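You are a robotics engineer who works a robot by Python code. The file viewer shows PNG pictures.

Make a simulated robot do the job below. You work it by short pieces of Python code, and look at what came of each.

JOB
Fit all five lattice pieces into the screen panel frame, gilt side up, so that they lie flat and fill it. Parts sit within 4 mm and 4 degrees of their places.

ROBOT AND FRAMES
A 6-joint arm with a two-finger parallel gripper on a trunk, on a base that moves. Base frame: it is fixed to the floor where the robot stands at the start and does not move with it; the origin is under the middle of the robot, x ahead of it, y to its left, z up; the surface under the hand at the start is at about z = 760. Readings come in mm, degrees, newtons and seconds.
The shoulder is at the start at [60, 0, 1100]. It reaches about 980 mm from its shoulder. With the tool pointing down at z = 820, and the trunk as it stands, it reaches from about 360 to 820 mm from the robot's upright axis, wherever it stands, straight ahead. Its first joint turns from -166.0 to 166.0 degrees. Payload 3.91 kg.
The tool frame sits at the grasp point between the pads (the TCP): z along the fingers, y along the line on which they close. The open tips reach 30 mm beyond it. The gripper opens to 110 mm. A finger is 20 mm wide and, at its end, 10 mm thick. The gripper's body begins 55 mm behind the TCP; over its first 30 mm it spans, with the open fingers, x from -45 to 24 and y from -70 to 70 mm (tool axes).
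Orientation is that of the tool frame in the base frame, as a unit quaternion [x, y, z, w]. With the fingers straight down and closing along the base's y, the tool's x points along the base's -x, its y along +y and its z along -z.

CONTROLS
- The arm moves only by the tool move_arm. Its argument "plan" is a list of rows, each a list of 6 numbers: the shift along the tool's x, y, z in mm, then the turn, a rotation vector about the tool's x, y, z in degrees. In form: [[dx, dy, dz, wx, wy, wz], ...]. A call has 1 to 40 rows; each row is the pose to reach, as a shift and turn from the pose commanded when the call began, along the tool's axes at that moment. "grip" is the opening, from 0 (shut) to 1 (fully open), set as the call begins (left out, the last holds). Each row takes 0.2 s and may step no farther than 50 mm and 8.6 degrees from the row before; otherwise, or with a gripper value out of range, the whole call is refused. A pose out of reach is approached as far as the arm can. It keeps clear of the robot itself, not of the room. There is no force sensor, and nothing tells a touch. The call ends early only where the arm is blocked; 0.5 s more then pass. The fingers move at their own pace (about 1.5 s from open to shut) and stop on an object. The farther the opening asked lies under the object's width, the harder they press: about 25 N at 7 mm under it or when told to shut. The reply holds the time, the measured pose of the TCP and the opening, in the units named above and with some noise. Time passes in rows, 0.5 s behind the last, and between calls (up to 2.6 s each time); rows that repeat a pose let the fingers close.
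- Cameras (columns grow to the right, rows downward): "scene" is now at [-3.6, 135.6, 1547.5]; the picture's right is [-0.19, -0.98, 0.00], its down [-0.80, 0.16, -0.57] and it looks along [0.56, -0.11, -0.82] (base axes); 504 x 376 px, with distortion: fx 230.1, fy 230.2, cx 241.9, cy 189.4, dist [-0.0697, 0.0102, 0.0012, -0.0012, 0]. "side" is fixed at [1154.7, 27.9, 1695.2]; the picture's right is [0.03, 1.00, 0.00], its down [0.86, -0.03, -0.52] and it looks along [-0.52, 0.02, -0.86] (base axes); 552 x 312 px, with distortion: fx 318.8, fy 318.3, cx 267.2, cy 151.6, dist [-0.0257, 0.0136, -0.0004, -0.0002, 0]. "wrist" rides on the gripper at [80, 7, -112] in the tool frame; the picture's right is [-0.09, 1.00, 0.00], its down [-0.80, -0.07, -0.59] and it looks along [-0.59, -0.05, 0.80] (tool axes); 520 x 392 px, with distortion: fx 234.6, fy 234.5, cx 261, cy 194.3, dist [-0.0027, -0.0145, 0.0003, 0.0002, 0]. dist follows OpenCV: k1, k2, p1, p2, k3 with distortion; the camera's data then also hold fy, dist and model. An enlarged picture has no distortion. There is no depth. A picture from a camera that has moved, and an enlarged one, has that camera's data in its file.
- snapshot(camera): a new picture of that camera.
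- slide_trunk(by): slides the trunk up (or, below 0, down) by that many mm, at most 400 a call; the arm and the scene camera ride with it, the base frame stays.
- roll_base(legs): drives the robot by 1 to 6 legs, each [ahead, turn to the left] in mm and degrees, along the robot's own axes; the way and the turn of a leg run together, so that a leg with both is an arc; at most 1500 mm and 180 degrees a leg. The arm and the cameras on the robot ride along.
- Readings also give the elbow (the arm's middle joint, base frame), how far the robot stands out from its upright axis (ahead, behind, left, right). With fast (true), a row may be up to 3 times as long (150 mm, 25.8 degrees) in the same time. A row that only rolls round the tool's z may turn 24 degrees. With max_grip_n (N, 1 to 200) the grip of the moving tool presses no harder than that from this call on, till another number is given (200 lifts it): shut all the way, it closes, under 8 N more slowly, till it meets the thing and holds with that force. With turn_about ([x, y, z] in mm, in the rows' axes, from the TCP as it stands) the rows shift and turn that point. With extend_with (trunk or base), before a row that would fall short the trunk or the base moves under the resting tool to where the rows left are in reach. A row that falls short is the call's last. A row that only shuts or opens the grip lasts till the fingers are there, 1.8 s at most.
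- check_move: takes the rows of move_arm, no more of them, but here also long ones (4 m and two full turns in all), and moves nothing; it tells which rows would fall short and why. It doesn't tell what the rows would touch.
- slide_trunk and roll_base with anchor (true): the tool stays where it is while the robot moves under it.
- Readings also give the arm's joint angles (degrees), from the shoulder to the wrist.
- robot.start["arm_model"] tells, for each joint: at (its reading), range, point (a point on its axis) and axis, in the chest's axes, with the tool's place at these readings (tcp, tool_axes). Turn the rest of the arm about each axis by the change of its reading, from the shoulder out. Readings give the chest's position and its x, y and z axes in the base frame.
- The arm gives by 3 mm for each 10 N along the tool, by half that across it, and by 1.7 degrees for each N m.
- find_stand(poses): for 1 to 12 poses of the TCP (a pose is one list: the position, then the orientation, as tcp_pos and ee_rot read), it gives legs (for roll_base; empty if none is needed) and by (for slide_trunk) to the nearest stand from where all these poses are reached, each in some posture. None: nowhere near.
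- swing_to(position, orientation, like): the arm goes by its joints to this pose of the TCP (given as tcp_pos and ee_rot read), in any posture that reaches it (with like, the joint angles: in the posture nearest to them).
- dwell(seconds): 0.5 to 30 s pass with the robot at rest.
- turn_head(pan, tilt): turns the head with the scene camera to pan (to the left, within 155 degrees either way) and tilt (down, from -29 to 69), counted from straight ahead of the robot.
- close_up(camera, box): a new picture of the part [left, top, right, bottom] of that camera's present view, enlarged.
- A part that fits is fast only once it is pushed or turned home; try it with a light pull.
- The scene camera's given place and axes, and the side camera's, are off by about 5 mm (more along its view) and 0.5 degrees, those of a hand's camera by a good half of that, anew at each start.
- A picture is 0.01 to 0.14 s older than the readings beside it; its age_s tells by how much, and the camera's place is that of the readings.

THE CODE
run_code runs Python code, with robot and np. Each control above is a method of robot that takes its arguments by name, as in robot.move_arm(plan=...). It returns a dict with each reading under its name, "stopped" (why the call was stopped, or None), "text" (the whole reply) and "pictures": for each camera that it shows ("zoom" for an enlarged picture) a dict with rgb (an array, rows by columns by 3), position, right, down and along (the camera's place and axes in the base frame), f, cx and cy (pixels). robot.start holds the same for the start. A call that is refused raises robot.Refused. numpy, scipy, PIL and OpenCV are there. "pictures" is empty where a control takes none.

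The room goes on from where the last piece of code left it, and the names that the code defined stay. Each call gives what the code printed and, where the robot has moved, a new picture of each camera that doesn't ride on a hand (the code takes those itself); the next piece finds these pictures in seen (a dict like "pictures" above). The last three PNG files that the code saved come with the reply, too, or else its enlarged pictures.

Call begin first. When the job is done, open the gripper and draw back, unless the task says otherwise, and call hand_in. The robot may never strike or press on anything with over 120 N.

Request:
begin()

```text
The code runs in /workdir/runs/start0.
t: 0.0
tcp_pos: [505.4, 4.7, 1043.8]
ee_rot: [0.0, 1.0, 0.0, 0.0]
opening: 109.8
joint angles: [-0.7, 16.4, 0.0, 116.6, 0.0, 47.0, 0.7]
elbow: [205.8, 2.1, 1472.9]
trunk travel left (down, up): [-525.0, 85.0]
robot x, y, heading: [0.8, -0.2, 0.3]
stands out: [552.0, 260.0, 263.0, 263.0]
chest position: [-0.8, -0.2, 1099.3]
chest axes: [[1.0, 0.0, -0.0001], [0.0, 1.0, 0.0], [0.0001, 0.0, 1.0]]
head pan, tilt: [-11.2, 55.0]
at 0 s; pictures: scene, side
```

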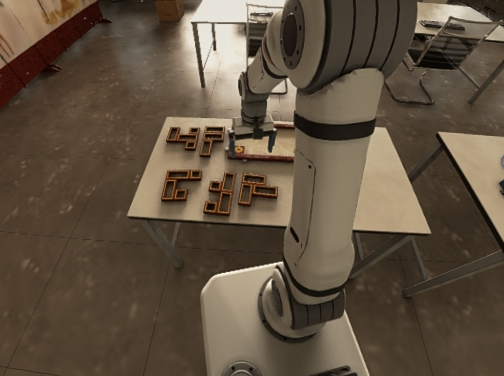

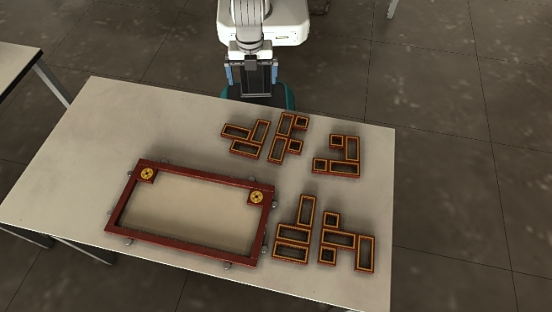

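```python
import numpy as np
from PIL import Image
print(robot.start.keys())
print(robot.start['arm_model'])
r=robot.close_up(camera='side', box=[90,140,290,280]); z=r['pictures']['zoom']; print({k:v for k,v in z.items() if k!='rgb'}, z['rgb'].shape)
Image.fromarray(z['rgb']).save('a.png')
r=robot.close_up(camera='side', box=[210,100,390,280]); z=r['pictures']['zoom']; Image.fromarray(z['rgb']).save('b.png')
r=robot.snapshot(camera='wrist'); z=r['pictures']['wrist']; Image.fromarray(z['rgb']).save('c.png');print({k:v for k,v in z.items() if k!='rgb'})
print(r['text'])
```

```text
dict_keys(['stopped', 'text', 't', 'tcp_pos', 'ee_rot', 'opening', 'joint angles', 'elbow', 'trunk travel left (down, up)', 'robot x, y, heading', 'stands out', 'chest position', 'chest axes', 'head pan, tilt', 'pictures', 'arm_model'])
{'at': [-0.72, 16.36, 0.0, 116.61, 0.0, 47.04, 0.72], 'range': [[-164.0, 164.0], [-84.0, 118.0], [0.0, 0.0], [2.0, 147.0], [-164.0, 164.0], [-115.0, 115.0], [-172.0, 172.0]], 'point': [[59.9, 0.0, -159.8], [59.9, 0.0, 0.2], [93.6, 0.4, 115.3], [208.7, 1.8, 373.3], [321.1, 3.3, 320.3], [505.2, 5.6, 148.9], [505.3, 5.6, 78.9]], 'axis': [[0.0001, 0.0, -1.0], [-0.0126, 0.9999, 0.0], [0.0, 0.0, 0.0], [-0.0126, 0.9999, 0.0], [0.7318, 0.0093, -0.6815], [-0.0126, 0.9999, 0.0], [0.0, 0.0, -1.0]], 'slides': [False, False, False, False, False, False, False], 'tcp': [505.3, 5.6, -56.1], 'tool_axes': [[-1.0, -0.0001, 0.0], [-0.0001, 1.0, 0.0], [0.0, 0.0, -1.0]]}
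{'position': array([1154.7,   27.9, 1695.2]), 'right': array([0.0301, 0.9995, 0.    ]), 'down': array([ 0.8553, -0.0258, -0.5175]), 'along': array([-0.5172,  0.0156, -0.8557]), 'f': 708.4, 'cx': 449.2, 'cy': 25.8, 'age_s': 0.064} (315, 552, 3)
{'position': array([ 425.8,   12.2, 1155.5]), 'right': array([8.87e-02, 9.96e-01, 3.00e-04]), 'down': array([ 0.8007, -0.0715,  0.5947]), 'along': array([ 0.5924, -0.0525, -0.8039]), 'f': 234.6, 'cx': 261.0, 'cy': 194.3, 'fy': 234.5, 'dist': array([-0.0027, -0.0145,  0.0003,  0.0002,  0.    ]), 'model': 'radial', 'age_s': 0.044}
taken
at 0 s; pictures: a.png, b.png, c.png
```

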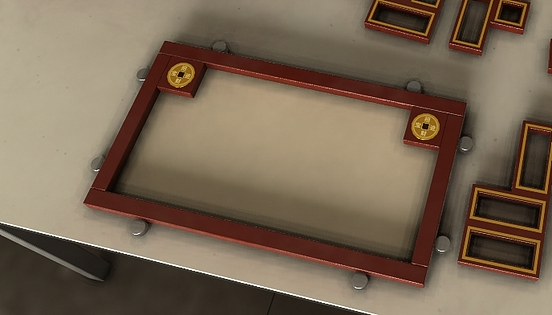

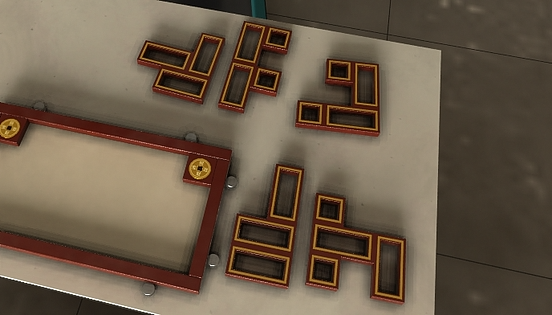

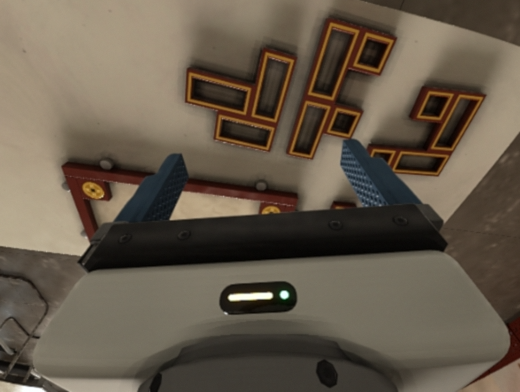

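```python
import cv2
from scipy.spatial.transform import Rotation as Rot
def proj(c,P):
    P=np.asarray(P,float); d=P-np.asarray(c['position'])
    x=d@np.asarray(c['right']); y=d@np.asarray(c['down']); z=d@np.asarray(c['along'])
    x=x/z; y=y/z
    if 'dist' in c and c['dist'] is not None:
        k1,k2,p1,p2,k3=c['dist']; r2=x*x+y*y; rad=1+k1*r2+k2*r2*r2+k3*r2**3
        x,y=x*rad+2*p1*x*y+p2*(r2+2*x*x), y*rad+p1*(r2+2*y*y)+2*p2*x*y
    return np.stack([c['f']*x+c['cx'], c.get('fy',c['f'])*y+c['cy']],-1)
def ray(c,uv):
    uv=np.asarray(uv,float).reshape(-1,2)
    K=np.array([[c['f'],0,c['cx']],[0,c.get('fy',c['f']),c['cy']],[0,0,1]])
    n=cv2.undistortPoints(uv.reshape(-1,1,2),K,np.asarray(c.get('dist',np.zeros(5)),float)).reshape(-1,2)
    return n[:,:1]*np.asarray(c['right'])+n[:,1:]*np.asarray(c['down'])+np.asarray(c['along'])
def unproj(c,uv,z):
    d=ray(c,uv); p=np.asarray(c['position'])
    return p+d*((z-p[2])/d[:,2:3])
def ortho(c,z,x0,x1,y0,y1,s=2):
    # picture: right = +y , down = +x
    xs=x0+np.arange(int((x1-x0)*s))/s; ys=y0+np.arange(int((y1-y0)*s))/s
    Y,X=np.meshgrid(ys,xs)
    uv=proj(c,np.stack([X,Y,np.full_like(X,z)],-1)).astype(np.float32)
    return cv2.remap(c['rgb'],uv[...,0],uv[...,1],cv2.INTER_CUBIC)
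def grid(im,x0,y0,s,step=50):
    im=im.copy();h,w=im.shape[:2]
    for x in np.arange(np.ceil(x0/step)*step,x0+h/s,step):
        v=int(round((x-x0)*s)); cv2.line(im,(0,v),(8,v),(0,255,255),1); cv2.putText(im,str(int(x)),(10,v+4),0,0.4,(0,255,255),1)
    for y in np.arange(np.ceil(y0/step)*step,y0+w/s,step):
        u=int(round((y-y0)*s)); cv2.line(im,(u,0),(u,8),(0,255,255),1); cv2.putText(im,str(int(y)),(u-12,20),0,0.4,(0,255,255),1)
    return im
def save(im,n): Image.fromarray(im).save(n)
side=robot.snapshot(camera='side')['pictures']['side']
tiles=[]
for b in ([95,145,195,245],[185,160,285,275],[210,105,310,185],[295,105,375,190],[265,185,385,280],[95,190,215,270]):
    tiles.append(robot.close_up(camera='side',box=b)['pictures']['zoom'])
def mosaic(tiles,z,x0,x1,y0,y1,s):
    out=ortho(side,z,x0,x1,y0,y1,s)
    for t in tiles:
        o=ortho(t,z,x0,x1,y0,y1,s); m=ortho(dict(t,rgb=np.full_like(t['rgb'],255)),z,x0,x1,y0,y1,s)[...,0]>=254
        m=cv2.erode(m.astype(np.uint8),np.ones((5,5)))>0
        out[m]=o[m]
    return out
M=mosaic(tiles,780,350,950,-450,400,1.6)
save(grid(M,350,-450,1.6),'a.png')
w0=robot.snapshot(camera='wrist')['pictures']['wrist']
save(grid(ortho(w0,780,350,950,-450,400,1.6),350,-450,1.6),'b.png')
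```

```text
at 0 s; pictures: a.png, b.png
```

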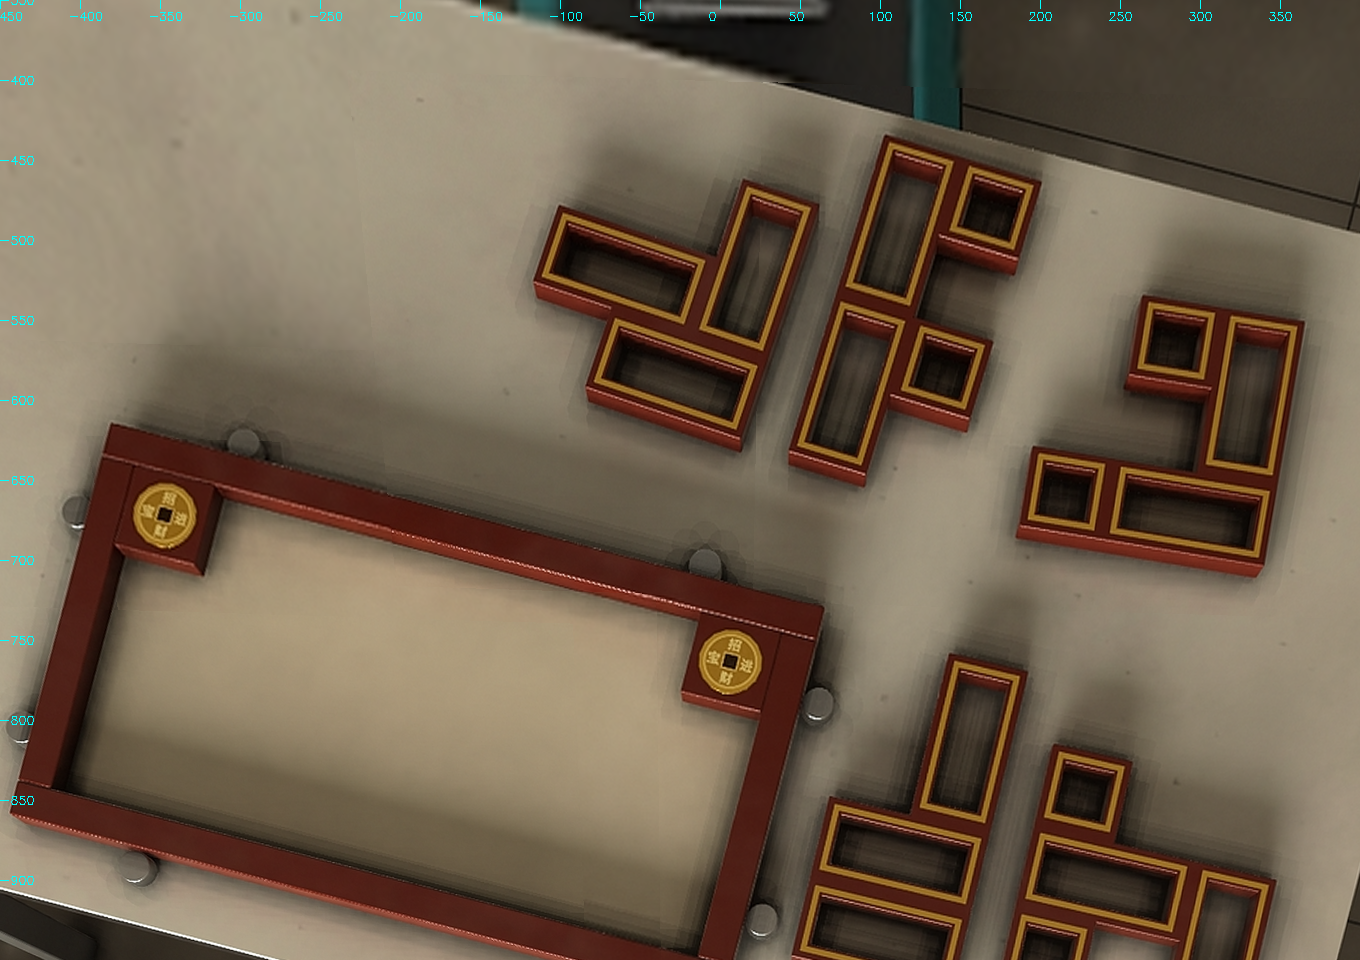

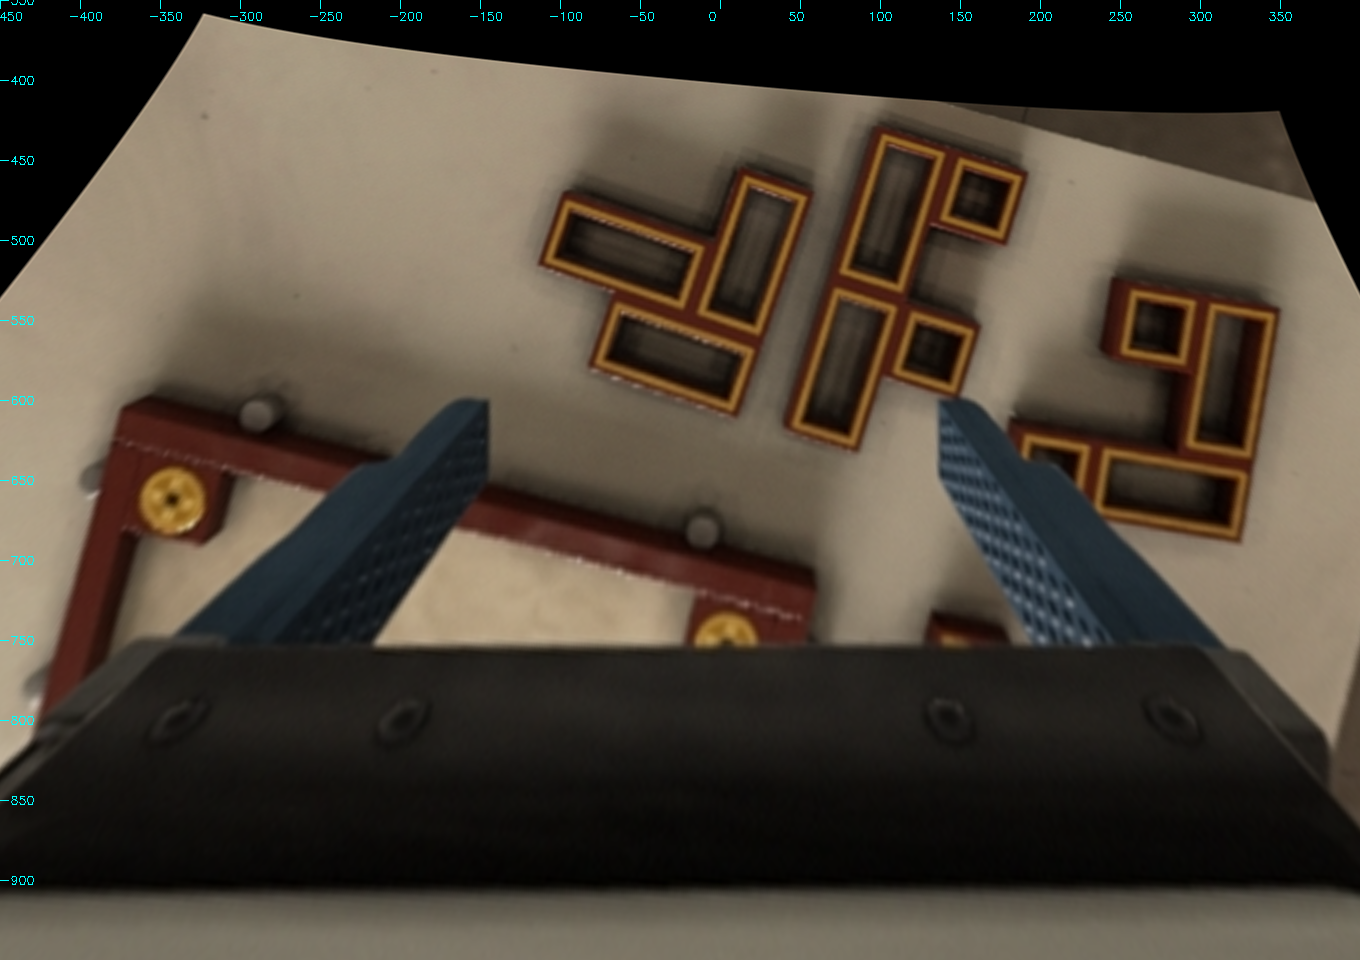

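```python
M=mosaic(tiles,775,400,1100,-480,420,1.5)
save(grid(M,400,-480,1.5),'a.png')
sc=robot.snapshot(camera='scene')['pictures']['scene']
z=robot.close_up(camera='scene',box=[130,100,310,240])['pictures']['zoom']; save(z['rgb'],'b.png')
```

```text
at 0 s; pictures: a.png, b.png
```

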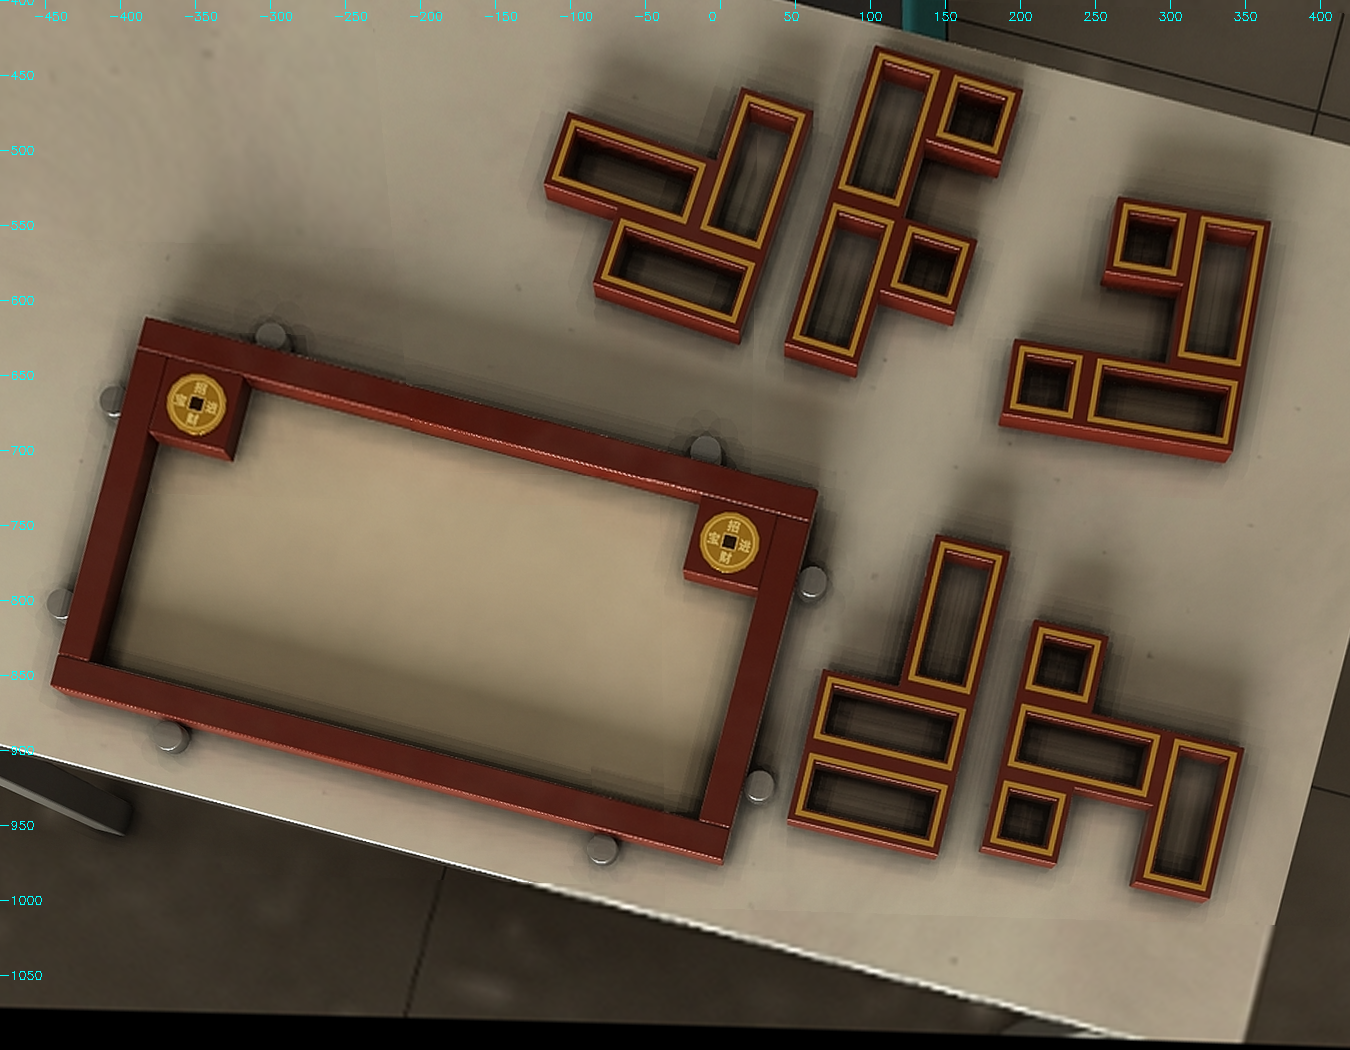

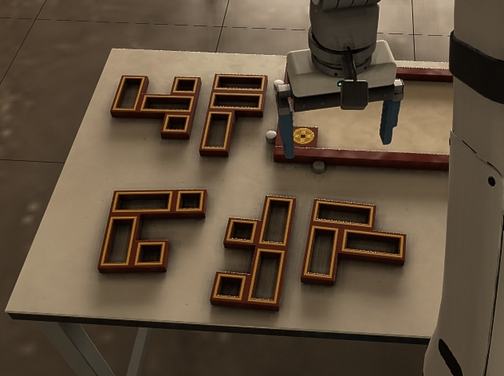

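```python
BOX={'A':[[(0,2),(1,2)],[(1,0),(1,1)],[(2,1),(2,2)]],
'B':[[(0,0),(1,0)],[(2,0),(3,0)],[(0,1)],[(2,1)]],
'C':[[(0,1)],[(0,2),(1,2)],[(2,0)],[(2,1),(2,2)]],
'D':[[(0,1),(1,1)],[(2,0),(2,1)],[(3,0),(3,1)]],
'E':[[(0,0)],[(1,0),(1,1)],[(2,0)],[(1,2),(2,2)]]}
CELLS={k:[c for b in v for c in b] for k,v in BOX.items()}
def rotc(c,k):
    for _ in range(k%4): c=(-c[1],c[0])
    return c
free={(r,c) for r in range(4) for c in range(8)}-{(0,0),(0,7)}
sols=[]
def solve(free,left,cur):
    if not left: sols.append(dict(cur)); return
    t=min(free,key=lambda c:(c[1],c[0]))
    for p in left:
        for k in range(4):
            cs=[rotc(c,k) for c in CELLS[p]]
            a=min(cs,key=lambda c:(c[1],c[0])); off=(t[0]-a[0],t[1]-a[1])
            pl={(c[0]+off[0],c[1]+off[1]) for c in cs}
            if pl<=free: solve(free-pl,[q for q in left if q!=p],cur+[(p,(k,off,pl))])
solve(free,list('ABCDE'),[])
for s in sols:
    g=[['#']*8 for _ in range(4)]
    for p,(k,off,pl) in s.items():
        for r,c in pl:g[r][c]=p
    print('\n'.join(' '.join(x) for x in g),{p:v[:2] for p,v in s.items()});print()
```

```text
# A A B B B B #
C A A A B E B E
C A C D D E E E
C C C D D D D E {'C': (3, (1, 2)), 'A': (2, (2, 3)), 'B': (3, (0, 6)), 'D': (3, (2, 6)), 'E': (2, (3, 7))}
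at 0 s; pictures: none, as the robot has not moved
```

```python
z=robot.close_up(camera='side',box=[170,0,370,130])['pictures']['zoom']; save(z['rgb'],'a.png')
z=robot.close_up(camera='scene',box=[110,170,450,376])['pictures']['zoom']; save(z['rgb'],'b.png')
def q_yaw(deg): return (Rot.from_euler('z',deg,degrees=True)*Rot.from_quat([0,1,0,0])).as_quat()
poses=[[540,-10,790],[540,110,790],[640,310,790],[890,120,790],[900,240,790],[800,-340,790],[880,-150,790],[870,-50,790],[900,240,860],[800,-340,860]]
r=robot.find_stand(poses=[p+list(q_yaw(-14)) for p in poses]); print(r['text'])
```

```text
legs: [[0.0, -11.3], [382.4, 0.0], [0.0, -3.7]]
by: -400.0
at 0 s; pictures: scene, side, a.png, b.png
```

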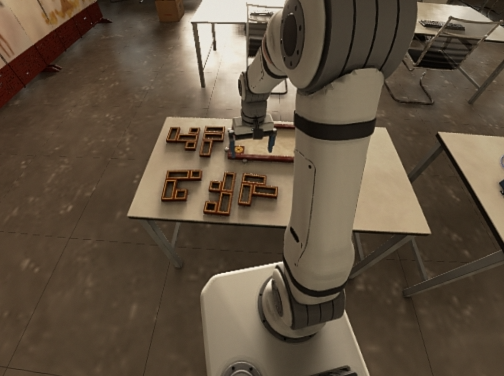

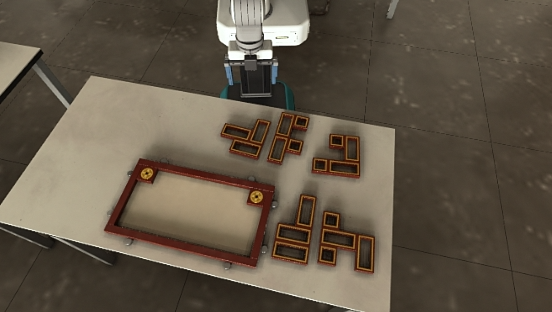

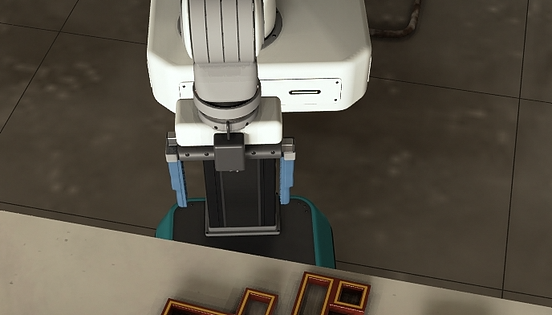

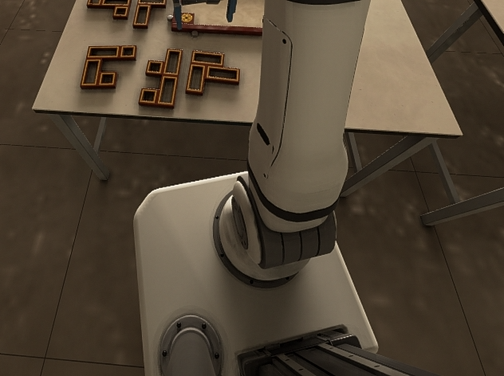

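```python
print(unproj(seen['scene'],[[201,292],[212,275],[283,262],[345,320]],940).round())
print(unproj(seen['scene'],[[127,216],[431,233],[166,117]],760).round())
print(unproj(seen['side'],[[90,76],[395,128],[0,222]],760).round())
print(unproj(seen['side'],[[218,22],[310,20],[300,28],[225,29]],940).round())
```

```text
[[ 129.  213.  940.]
 [ 165.  181.  940.]
 [ 162.   -9.  940.]
 [  -3. -114.  940.]]
[[ 500.  496.  760.]
 [ 195. -649.  760.]
 [1091.  342.  760.]]
[[ 211. -659.  760.]
 [ 504.  508.  760.]
 [ 817. -778.  760.]]
[[ 133. -123.  940.]
 [ 132.  218.  940.]
 [ 176.  177.  940.]
 [ 174.  -96.  940.]]
at 0 s; pictures: none, as the robot has not moved
```

```python
r=robot.roll_base(legs=[[0,24],[158,0],[0,-38.5]]); print(r['text'])
```

```text
t: 5.4
tcp_pos: [638.9, -36.6, 1043.8]
ee_rot: [0.118, 0.993, 0.0, 0.0]
opening: 109.8
joint angles: [-0.7, 16.3, 0.0, 116.6, 0.0, 47.1, 0.7]
elbow: [349.3, 30.1, 1472.8]
trunk travel left (down, up): [-525.0, 85.0]
robot x, y, heading: [145.1, 77.2, -13.3]
stands out: [552.0, 260.0, 263.0, 263.0]
chest position: [147.7, 77.7, 1099.0]
chest axes: [[0.9718, -0.2358, 0.0002], [0.2358, 0.9718, 0.0], [-0.0002, 0.0, 1.0]]
head pan, tilt: [-11.2, 55.0]
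at 5 s; pictures: scene, side
```

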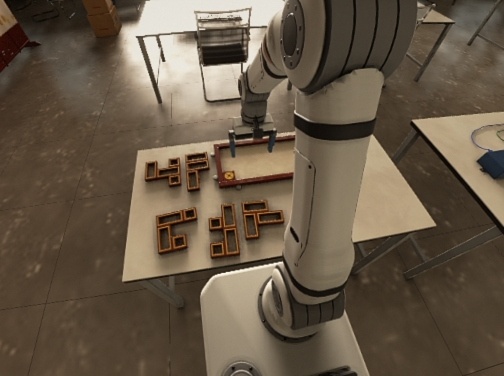

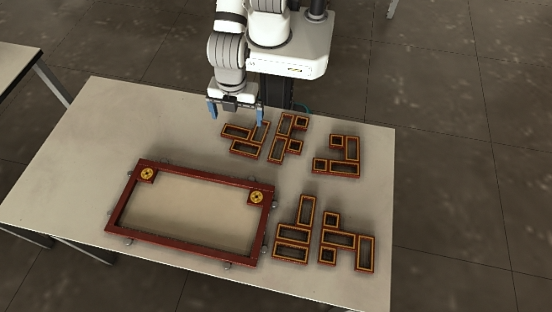

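```python
rs=[robot.snapshot(camera='wrist') for _ in range(3)]
print(rs[0].keys())
for r in rs: print(r['pictures']['wrist']['position'],r['pictures']['wrist']['right'],r['pictures']['wrist']['along'])
rs=[robot.dwell(seconds=0.5) for _ in range(8)]
for r in rs: print(r['tcp_pos'],r['ee_rot'],r['opening'],r['joint angles'],r['robot x, y, heading'],r['chest position'])
w=robot.snapshot(camera='wrist')['pictures']['wrist'];print(w['position'],w['right'],w['along']); save(w['rgb'],'a.png')
z=robot.close_up(camera='wrist',box=[130,60,390,256])['pictures']['zoom'];print({k:v for k,v in z.items() if k!='rgb'},z['rgb'].shape); save(z['rgb'],'b.png')
```

```text
dict_keys(['stopped', 'text', 'taken', 'pictures'])
[ 562.3  -10.4 1155. ] [ 3.216e-01  9.469e-01 -2.000e-04] [ 0.5629 -0.1913 -0.804 ]
[ 562.3  -10.4 1155. ] [ 3.216e-01  9.469e-01 -2.000e-04] [ 0.5629 -0.1913 -0.804 ]
[ 562.3  -10.4 1155. ] [ 3.216e-01  9.469e-01 -2.000e-04] [ 0.5629 -0.1913 -0.804 ]
[639.3, -36.9, 1043.6] [0.118, 0.993, 0.0, 0.0] 109.8 [-0.7, 16.3, 0.0, 116.6, 0.0, 47.1, 0.7] [145.2, 77.2, -13.3] [148.1, 77.7, 1099.0]
[639.2, -36.8, 1043.6] [0.118, 0.993, 0.0, 0.0] 109.8 [-0.7, 16.3, 0.0, 116.6, 0.0, 47.1, 0.7] [145.1, 77.2, -13.3] [147.9, 77.7, 1099.0]
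[639.2, -36.8, 1043.7] [0.118, 0.993, 0.0, 0.0] 109.8 [-0.7, 16.3, 0.0, 116.6, 0.0, 47.1, 0.7] [145.1, 77.2, -13.4] [147.9, 77.7, 1099.0]
[639.2, -36.8, 1043.7] [0.118, 0.993, 0.0, 0.0] 109.8 [-0.7, 16.3, 0.0, 116.6, 0.0, 47.1, 0.7] [145.1, 77.2, -13.4] [147.9, 77.7, 1099.0]
[639.2, -36.8, 1043.7] [0.118, 0.993, 0.0, 0.0] 109.8 [-0.7, 16.3, 0.0, 116.6, 0.0, 47.1, 0.7] [145.1, 77.2, -13.4] [147.9, 77.7, 1099.0]
[639.2, -36.8, 1043.7] [0.118, 0.993, 0.0, 0.0] 109.8 [-0.7, 16.3, 0.0, 116.6, 0.0, 47.1, 0.7] [145.1, 77.2, -13.4] [147.9, 77.7, 1099.0]
[639.2, -36.8, 1043.6] [0.118, 0.993, 0.0, 0.0] 109.8 [-0.7, 16.3, 0.0, 116.6, 0.0, 47.1, 0.7] [145.1, 77.2, -13.4] [147.9, 77.7, 1099.0]
[639.2, -36.8, 1043.7] [0.118, 0.993, 0.0, 0.0] 109.8 [-0.7, 16.3, 0.0, 116.6, 0.0, 47.1, 0.7] [145.1, 77.2, -13.4] [147.9, 77.7, 1099.0]
[ 562.6  -10.6 1154.9] [ 3.219e-01  9.467e-01 -2.000e-04] [ 0.5627 -0.1915 -0.8041]
{'position': array([ 562.6,  -10.6, 1154.9]), 'right': array([ 3.219e-01,  9.467e-01, -2.000e-04]), 'down': array([ 0.7614, -0.2587,  0.5944]), 'along': array([ 0.5627, -0.1915, -0.8041]), 'f': 465.4, 'cx': 262.1, 'cy': 268.8, 'age_s': 0.038} (392, 520, 3)
at 9 s; pictures: scene, side, a.png, b.png
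```

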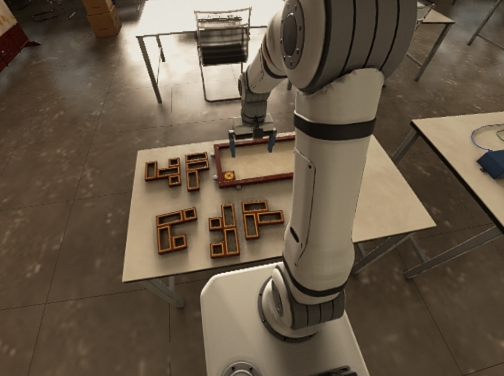

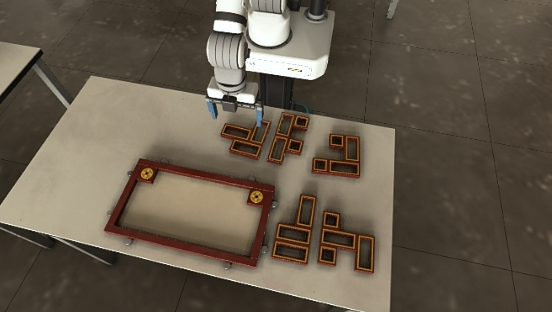

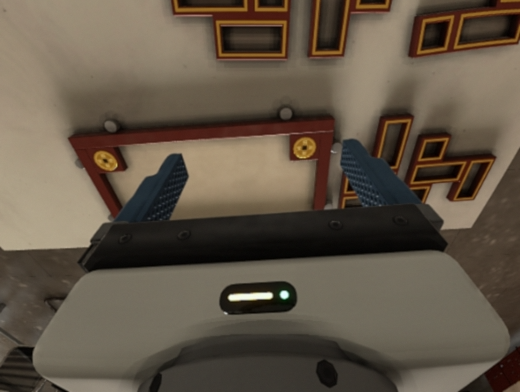

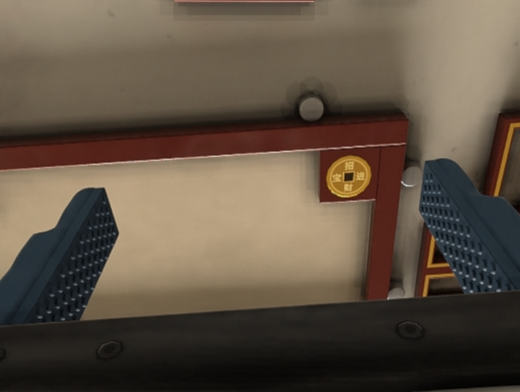

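```python
R0=Rot.from_quat([0,1,0,0])
def Ry(yaw): return Rot.from_euler('z',yaw,degrees=True)*R0
def camT(c):
    Rm=np.stack([c['right'],c['down'],c['along']],1); U,S,Vt=np.linalg.svd(Rm); return U@Vt, np.array(c['position'],float)
last=rs[-1]
ST={'yaw':-13.6}
def pose(r=None):
    r=r or last
    return np.array(r['tcp_pos'],float),Rot.from_quat(r['ee_rot'])
def yaw_of(R,near):
    y=R.as_matrix()[:,1]; a=np.degrees(np.arctan2(-y[0],y[1])); return near+((a-near+180)%360-180)
def plan_to(p,yaw,step=35,astep=7.5,p0R0=None):
    p0,Rc=p0R0 or pose(); y0=yaw_of(Rc,ST['yaw'])
    p=np.array(p,float)
    n=int(max(1,np.ceil(np.linalg.norm(p-p0)/step),np.ceil(abs(yaw-y0)/astep)))
    rows=[]
    for i in range(1,n+1):
        f=i/n; Ri=Ry(y0+(yaw-y0)*f)
        rows.append(list(Rc.inv().apply((p-p0)*f))+list((Rc.inv()*Ri).as_rotvec(degrees=True)))
    return [[float(v) for v in r] for r in rows]
def go(p,yaw,step=35,astep=7.5,grip=None,hold=0,verbose=True,**kw):
    global last
    p=np.array(p,float)
    p0,Rc=pose(); y0=yaw_of(Rc,ST['yaw'])
    n=int(max(np.ceil(np.linalg.norm(p-p0)/step/36),np.ceil(abs(yaw-y0)/150),np.ceil(abs(yaw-y0)/astep/36),1))
    for i in range(1,n+1):
        pi=p0+(p-p0)*i/n; yi=y0+(yaw-y0)*i/n
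        rows=plan_to(pi,yi,step,astep)
        if i==n: rows+= [rows[-1]]*hold
        a=dict(plan=rows,**kw)
        if grip is not None: a['grip']=grip
        last=robot.move_arm(**a); ST['yaw']=yaw_of(pose()[1],yi)
        if last['stopped']: print('STOPPED',last['text']); return False
    if verbose: print('at',last['tcp_pos'],'yaw %.2f'%ST['yaw'],'err',(pose()[0]-p).round(1),'q',last['ee_rot'],'open',last['opening'],'j',last['joint angles'],'chest z',last['chest position'][2])
    return True
def settle(t=0.5):
    global last
    last=robot.dwell(seconds=t)
def view(boxes=([0,0,260,196],[260,0,520,196],[130,20,390,216])):
    v={'full':robot.snapshot(camera='wrist')['pictures']['wrist'],'tcp':pose()[0],'R':pose()[1],'open':last['opening']}
    v['z']=[robot.close_up(camera='wrist',box=list(b))['pictures']['zoom'] for b in boxes]
    return v
views=[]
go([640,120,950],-14); settle(); print(last['text']); views.append(view()); save(views[-1]['full']['rgb'],'a.png'); save(views[-1]['z'][2]['rgb'],'b.png')
```

```text
at [640.2, 120.9, 950.6] yaw -14.36 err [0.2 0.9 0.6] q [0.125, 0.992, -0.001, 0.0] open 109.8 j [-21.3, 25.3, 0.0, 121.7, -0.2, 33.0, 22.0] chest z 1099.1
t: 11.6
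tcp_pos: [640.5, 121.0, 950.7]
ee_rot: [0.125, 0.992, 0.0, 0.0]
opening: 109.8
joint angles: [-21.2, 25.3, 0.0, 121.7, -0.1, 33.0, 21.7]
elbow: [408.8, 91.2, 1445.3]
trunk travel left (down, up): [-525.0, 85.0]
robot x, y, heading: [145.1, 77.2, -13.4]
stands out: [526.0, 260.0, 263.0, 263.0]
chest position: [148.0, 77.8, 1099.0]
chest axes: [[0.9717, -0.236, -0.0001], [0.236, 0.9717, -0.0001], [0.0002, 0.0001, 1.0]]
head pan, tilt: [-11.2, 55.0]
at 12 s; pictures: scene, side, a.png, b.png
```

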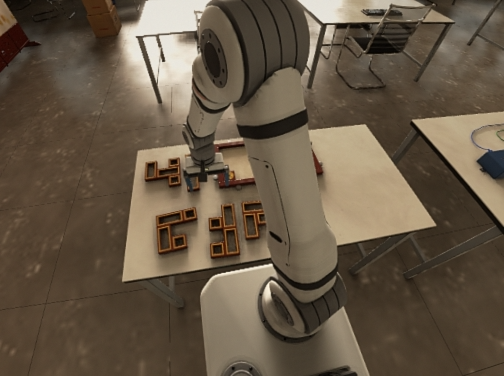

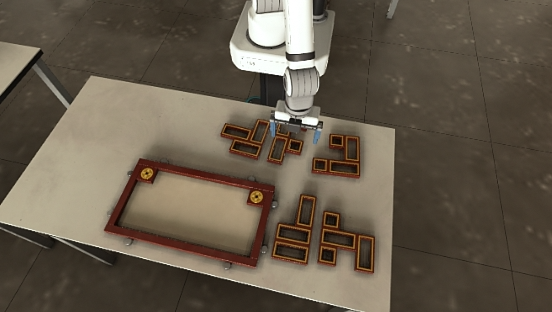

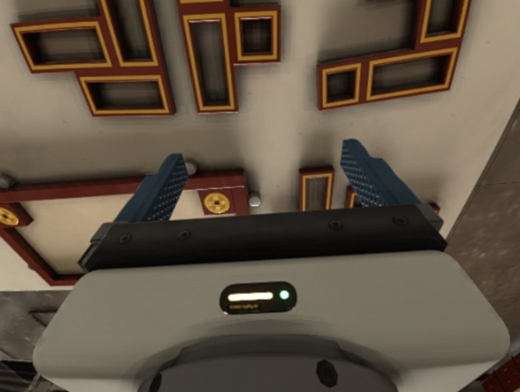

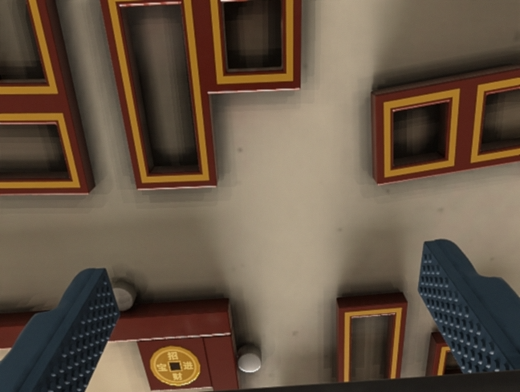

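```python
B2=([0,0,270,203],[250,0,520,203])
for p,y in [([590,60,920],-14),([600,150,900],60),([580,100,900],130),([640,300,900],20),([600,20,900],-80),([600,60,930],-160),([720,180,900],-170),([860,170,900],-100),([900,200,900],-14),([880,230,900],70),([860,-20,900],-14),([820,-230,900],-14)]:
    ok=go(p,y,step=45,astep=8.3)
    if not ok: break
    settle(); views.append(view(B2))
save(np.vstack([np.hstack([v['full']['rgb'][:240] for v in views[i:i+3]]) for i in (1,4,7,10)]),'a.png')
```

```text
at [589.8, 58.3, 919.7] yaw -13.55 err [-0.2 -1.7 -0.3] q [0.118, 0.993, 0.002, 0.001] open 109.8 j [-12.8, 24.6, 0.0, 131.7, 0.4, 23.6, 12.3] chest z 1099.1
at [599.4, 151.2, 899.0] yaw 60.00 err [-0.6  1.2 -1. ] q [-0.5, 0.866, -0.001, -0.001] open 109.8 j [-26.3, 28.9, 0.0, 128.3, -0.4, 22.7, -47.0] chest z 1099.0
at [580.3, 100.9, 900.3] yaw 130.46 err [0.3 0.9 0.3] q [0.908, -0.419, -0.002, -0.001] open 109.8 j [-19.0, 26.9, 0.0, 132.9, 0.8, 20.3, -125.7] chest z 1099.0
at [640.5, 299.4, 900.4] yaw 19.58 err [ 0.5 -0.6  0.4] q [-0.17, 0.985, -0.001, 0.003] open 109.8 j [-42.2, 36.3, 0.0, 111.9, -0.5, 31.6, 9.4] chest z 1099.1
at [600.8, 21.3, 900.8] yaw -79.86 err [0.8 1.3 0.8] q [0.642, 0.767, -0.002, 0.0] open 109.8 j [-7.6, 28.3, 0.0, 129.3, -0.6, 22.5, 74.5] chest z 1099.0
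at [600.1, 59.9, 929.8] yaw -159.96 err [ 0.1 -0.1 -0.2] q [0.985, 0.174, 0.0, 0.0] open 109.8 j [-13.0, 23.9, 0.0, 129.8, 0.0, 26.3, 159.4] chest z 1099.0
at [681.9, 138.4, 909.3] yaw -166.22 err [-38.1 -41.6   9.3] q [0.993, 0.12, 0.001, -0.012] open 109.8 j [-22.0, 34.2, 0.0, 114.1, 2.5, 31.7, 172.5] chest z 1099.1
at [860.4, 169.8, 899.6] yaw -99.98 err [ 0.4 -0.2 -0.4] q [0.766, 0.643, -0.003, 0.001] open 109.8 j [-22.9, 54.7, 0.0, 72.7, -0.4, 52.8, 109.5] chest z 1099.1
at [901.2, 200.3, 901.1] yaw -13.55 err [1.2 0.3 1.1] q [0.118, 0.993, -0.001, -0.001] open 109.8 j [-24.8, 61.5, 0.0, 58.3, 0.0, 60.4, 24.8] chest z 1099.0
at [879.9, 230.2, 901.4] yaw 70.21 err [-0.1  0.2  1.4] q [-0.575, 0.818, 0.003, 0.001] open 109.8 j [-27.3, 58.9, 0.0, 63.7, 0.4, 57.4, -56.8] chest z 1099.0
at [859.4, -21.1, 899.7] yaw -14.14 err [-0.6 -1.1 -0.3] q [0.123, 0.992, 0.001, 0.001] open 109.8 j [-6.1, 53.9, 0.0, 74.6, 0.2, 51.4, 6.4] chest z 1099.0
at [819.5, -230.5, 901.0] yaw -14.01 err [-0.5 -0.5  1. ] q [0.122, 0.993, 0.0, 0.0] open 109.8 j [12.0, 56.9, 0.0, 68.0, -0.1, 55.1, -11.6] chest z 1099.1
at 44 s; pictures: scene, side, a.png
```

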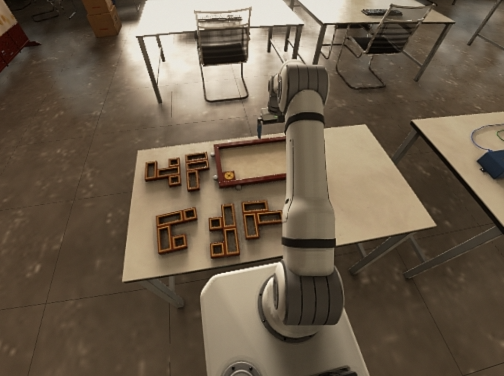

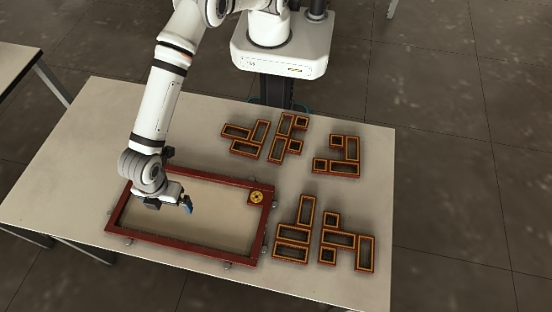

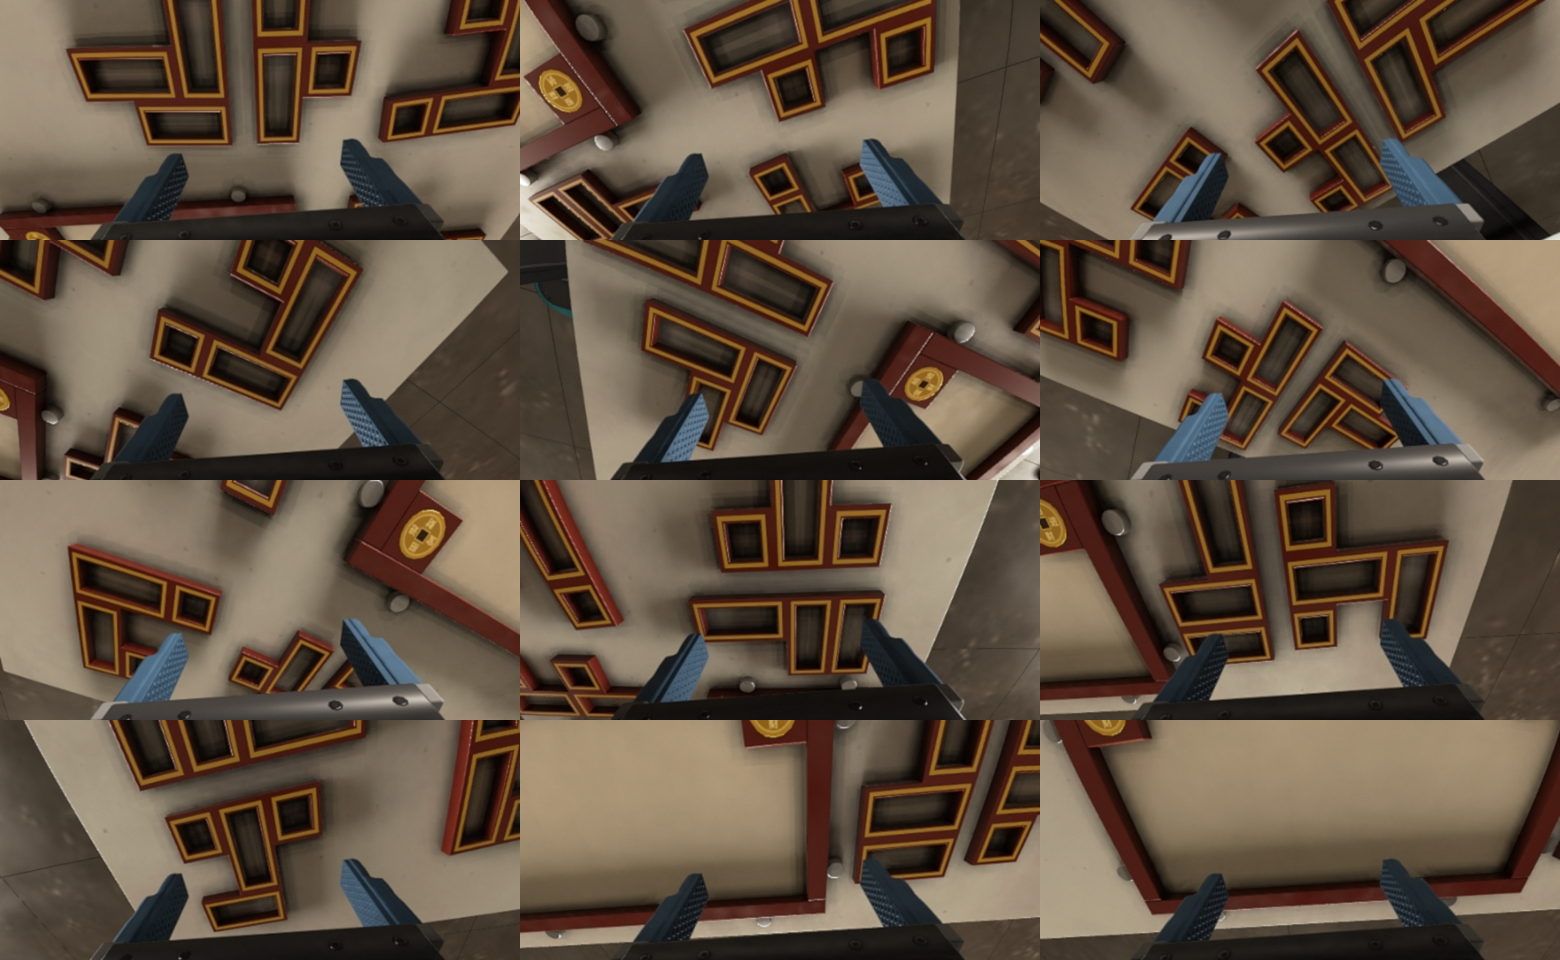

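```python
def gold(rgb):
    f=rgb.astype(np.float32); return np.clip(f[...,1]-f[...,2]-0.1*f[...,0],0,None)
def omask(c,z,*a):
    return ortho(dict(c,rgb=np.full(c['rgb'].shape,255,np.uint8)),z,*a)[...,0]>250
for z in range(765,800,3):
    gs=[];ms=[]
    for v in views[:7]:
        c=v['full']; gs.append(ortho(dict(c,rgb=np.clip(gold(c['rgb'])-22,0,None)),z,450,700,-120,370,1))
    print(z, round(float((np.sum(gs,0)**2).sum()/sum((g**2).sum() for g in gs)),3))
o=[grid(ortho(views[i]['z'][j],782,450,700,-120,220,2.2),450,-120,2.2) for i,j in ((1,0),(1,1),(3,1),(5,0))]
save(np.vstack([np.hstack(o[:2]),np.hstack(o[2:])]),'a.png')
```

```text
765 3.972
768 3.773
771 3.147
774 2.597
777 2.261
780 2.044
783 1.904
786 1.803
789 1.731
792 1.659
795 1.609
798 1.567
at 44 s; pictures: a.png
```

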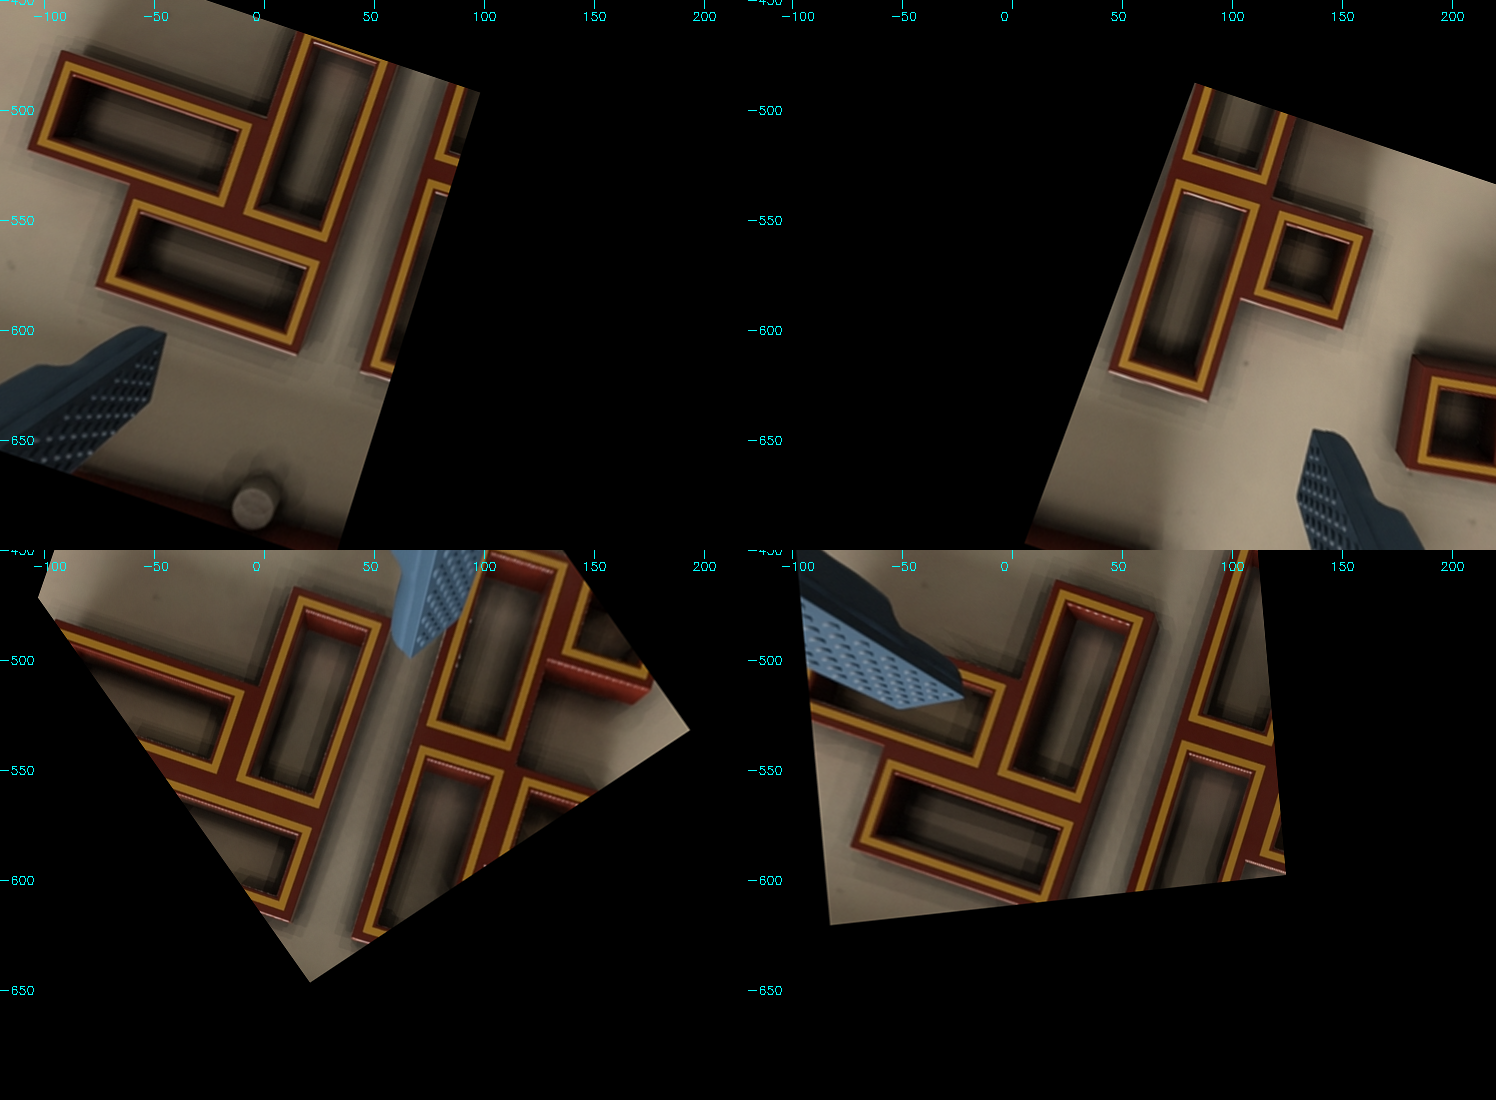

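```python
from scipy.optimize import least_squares
from scipy.ndimage import map_coordinates
G={'pitch':53.0,'h':20.0,'z':765.0,'cam':np.zeros(6)}
def corr(c,cam=None):
    cam=G['cam'] if cam is None else cam
    Rm,p=camT(c); R2=Rm@Rot.from_rotvec(cam[3:],degrees=True).as_matrix()
    d=dict(c); d['position']=p+Rm@cam[:3]; d['right'],d['down'],d['along']=R2[:,0],R2[:,1],R2[:,2]; return d
def model(name):
    # rows: cell r, cell c, offset r (in h), offset c (in h), normal r, normal c
    out=[]
    for b in BOX[name]:
        b=np.array(b); lo=b.min(0); hi=b.max(0)
        for ax in (0,1):
            o=1-ax; n=int(6+(hi[o]-lo[o])*10)
            for sg in (-1,1):
                for f in np.linspace(0,1,n):
                    cell=np.zeros(2);off=np.zeros(2);nr=np.zeros(2)
                    cell[ax]=lo[ax] if sg<0 else hi[ax]; off[ax]=sg; nr[ax]=sg
                    cell[o]=lo[o]+(hi[o]-lo[o])*f; off[o]=(2*f-1)*0.72
                    out.append(np.r_[cell,off,nr])
    return np.array(out)
MOD={k:model(k) for k in BOX}
def R2d(a):
    a=np.radians(a); return np.array([[np.cos(a),-np.sin(a)],[np.sin(a),np.cos(a)]])
def T_of(p,z=None):
    # p: x,y,yaw of cell (0,0) centre
    return Rot.from_euler('z',p[2],degrees=True).as_matrix(), np.array([p[0],p[1],G['z'] if z is None else z])
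def mpts(name,g=None):
    g=g or G; m=MOD[name]; return m[:,:2]*g['pitch']+m[:,2:4]*g['h'], m[:,4:6]
def measure(c,name,T,rng=4.0):
    Rm,t=T; P,N=mpts(name); s=np.arange(-rng-3.5,rng+3.51,0.25)
    Q=P[:,None,:]+N[:,None,:]*s[None,:,None]; Q=np.concatenate([Q,np.zeros(Q.shape[:2]+(1,))],-1)@Rm.T+t
    cc=corr(c); uv=proj(cc,Q); H,W=c['rgb'].shape[:2]
    front=((Q-cc['position'])@cc['along']>20).all(1)
    ins=front&((uv[...,0]>1)&(uv[...,0]<W-2)&(uv[...,1]>1)&(uv[...,1]<H-2)).all(1)
    if 'gold' not in c: c['gold']=gold(c['rgb'])
    idx=[];pts=[]
    for i in np.where(ins)[0]:
        g=map_coordinates(c['gold'],[uv[i,:,1],uv[i,:,0]],order=1)
        w=np.where(abs(s)<=rng)[0]; k=w[np.argmax(g[w])]
        if g[k]<35: continue
        th=g[k]*0.55; a=k;b=k
        while a>0 and g[a]>th:a-=1
        while b<len(s)-1 and g[b]>th:b+=1
        if g[a]>th or g[b]>th: continue
        fa=a+(th-g[a])/(g[a+1]-g[a]); fb=b-(th-g[b])/(g[b-1]-g[b])
        wd=(fb-fa)*0.25
        if not 2.5<wd<5.5: continue
        m=(fa+fb)/2; idx.append(i); pts.append([np.interp(m,np.arange(len(s)),uv[i,:,0]),np.interp(m,np.arange(len(s)),uv[i,:,1]),wd])
    return np.array(idx,int),np.array(pts).reshape(-1,3)
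def resid(cc,name,T,idx,uv,g=None):
    Rm,t=T; d=ray(cc,uv[:,:2])@Rm; o=(cc['position']-t)@Rm
    X=o[:2]+d[:,:2]*(-o[2]/d[:,2:3]); P,N=mpts(name,g)
    return ((X-P[idx])*N[idx]).sum(1)
# coarse search on a summed gold map
x0,x1,y0,y1=400,1050,-160,400
acc=sum(ortho(dict(v['full'],rgb=np.clip(gold(v['full']['rgb'])-22,0,None)),765,x0,x1,y0,y1,1) for v in views)
acc=cv2.GaussianBlur(acc,(0,0),1.5)
init={'A':(452,-62,-19),'B':(462,122,-17),'C':(548,232,-9),'D':(772,112,-12),'E':(840,234,-13)}
PP={}
for k,p in init.items():
    P,_=mpts(k); best=(-1,)
    for a in np.arange(p[2]-4,p[2]+4.1,1):
        Q=P@R2d(a).T
        for dx in range(-20,21,2):
            for dy in range(-20,21,2):
                s=acc[np.round(Q[:,0]+p[0]+dx-x0).astype(int),np.round(Q[:,1]+p[1]+dy-y0).astype(int)].mean()
                if s>best[0]: best=(s,p[0]+dx,p[1]+dy,a)
    PP[k]=np.array(best[1:],float); print(k,best)
def bundle(views,rng):
    obs=[]
    for vi,v in enumerate(views):
        for c in v['z']:
            for k in PP:
                idx,uv=measure(c,k,T_of(PP[k]),rng)
                if len(idx)>=5: obs.append((vi,c,k,idx,uv))
    ks=list(PP)
    def f(x,split=False):
        g={'pitch':x[0],'h':x[1]}; out=[]
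        for vi,c,k,idx,uv in obs:
            j=ks.index(k); out.append(resid(corr(c,x[3:9]),k,T_of(x[9+3*j:12+3*j],x[2]),idx,uv,g))
        return out if split else np.concatenate(out)
    x=np.r_[G['pitch'],G['h'],G['z'],G['cam'],np.concatenate([PP[k] for k in ks])]
    s=least_squares(f,x,loss='soft_l1',f_scale=0.3); x=s.x
    G.update(pitch=x[0],h=x[1],z=x[2],cam=x[3:9])
    for j,k in enumerate(ks): PP[k]=x[9+3*j:12+3*j]
    r=f(x); print(len(r),'rms',r.std().round(3),'med',np.median(abs(r)).round(3),G,'width',np.median(np.concatenate([o[4][:,2] for o in obs])))
    return obs,f(x,True)
for rng in (5,3,2): obs,rr=bundle(views,rng)
print({k:v.round(2) for k,v in PP.items()})
for vi in range(len(views)):
    r=[x for o,x in zip(obs,rr) if o[0]==vi]
    if r: r=np.concatenate(r); print(vi,len(r),r.std().round(2))
```

```text
A (np.float32(66.52789), 452, -72, np.float64(-18.0))
B (np.float32(72.810974), 458, 118, np.float64(-17.0))
C (np.float32(70.26212), 548, 234, np.float64(-10.0))
D (np.float32(48.12401), 768, 110, np.float64(-14.0))
E (np.float32(42.252274), 838, 226, np.float64(-14.0))
2958 rms 0.547 med 0.334 {'pitch': np.float64(52.03418857311736), 'h': np.float64(19.27339064265227), 'z': np.float64(799.3000767976707), 'cam': array([ -0.78336766,  22.55723522, -23.69373576,   0.70625912,
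         0.13073364,   0.14252732])} width 3.796117380261421
3045 rms 0.543 med 0.323 {'pitch': np.float64(52.02631351423275), 'h': np.float64(19.272167507001367), 'z': np.float64(795.3369519323267), 'cam': array([ -1.00315306,  20.32149775, -20.41006894,   0.74149791,
         0.17838405,   0.15188545])} width 3.751794876065105
3073 rms 0.542 med 0.322 {'pitch': np.float64(52.02421625121358), 'h': np.float64(19.270844753411126), 'z': np.float64(794.6961663442428), 'cam': array([ -0.99557173,  19.92022377, -19.89023573,   0.73808924,
         0.17657901,   0.15157736])} width 3.751191829331219
{'A': array([453.6 , -69.79, -18.76]), 'B': array([459.61, 118.69, -17.  ]), 'C': array([550.09, 232.72,  -9.81]), 'D': array([770.7 , 109.93, -13.75]), 'E': array([839.82, 225.34, -13.21])}
0 454 0.68
1 332 0.49
2 188 0.53
3 270 0.39
4 175 0.25
5 204 0.36
6 296 0.6
7 181 0.61
8 297 0.73
9 262 0.29
10 264 0.64
11 150 0.35
at 44 s; pictures: none, as the robot has not moved
```

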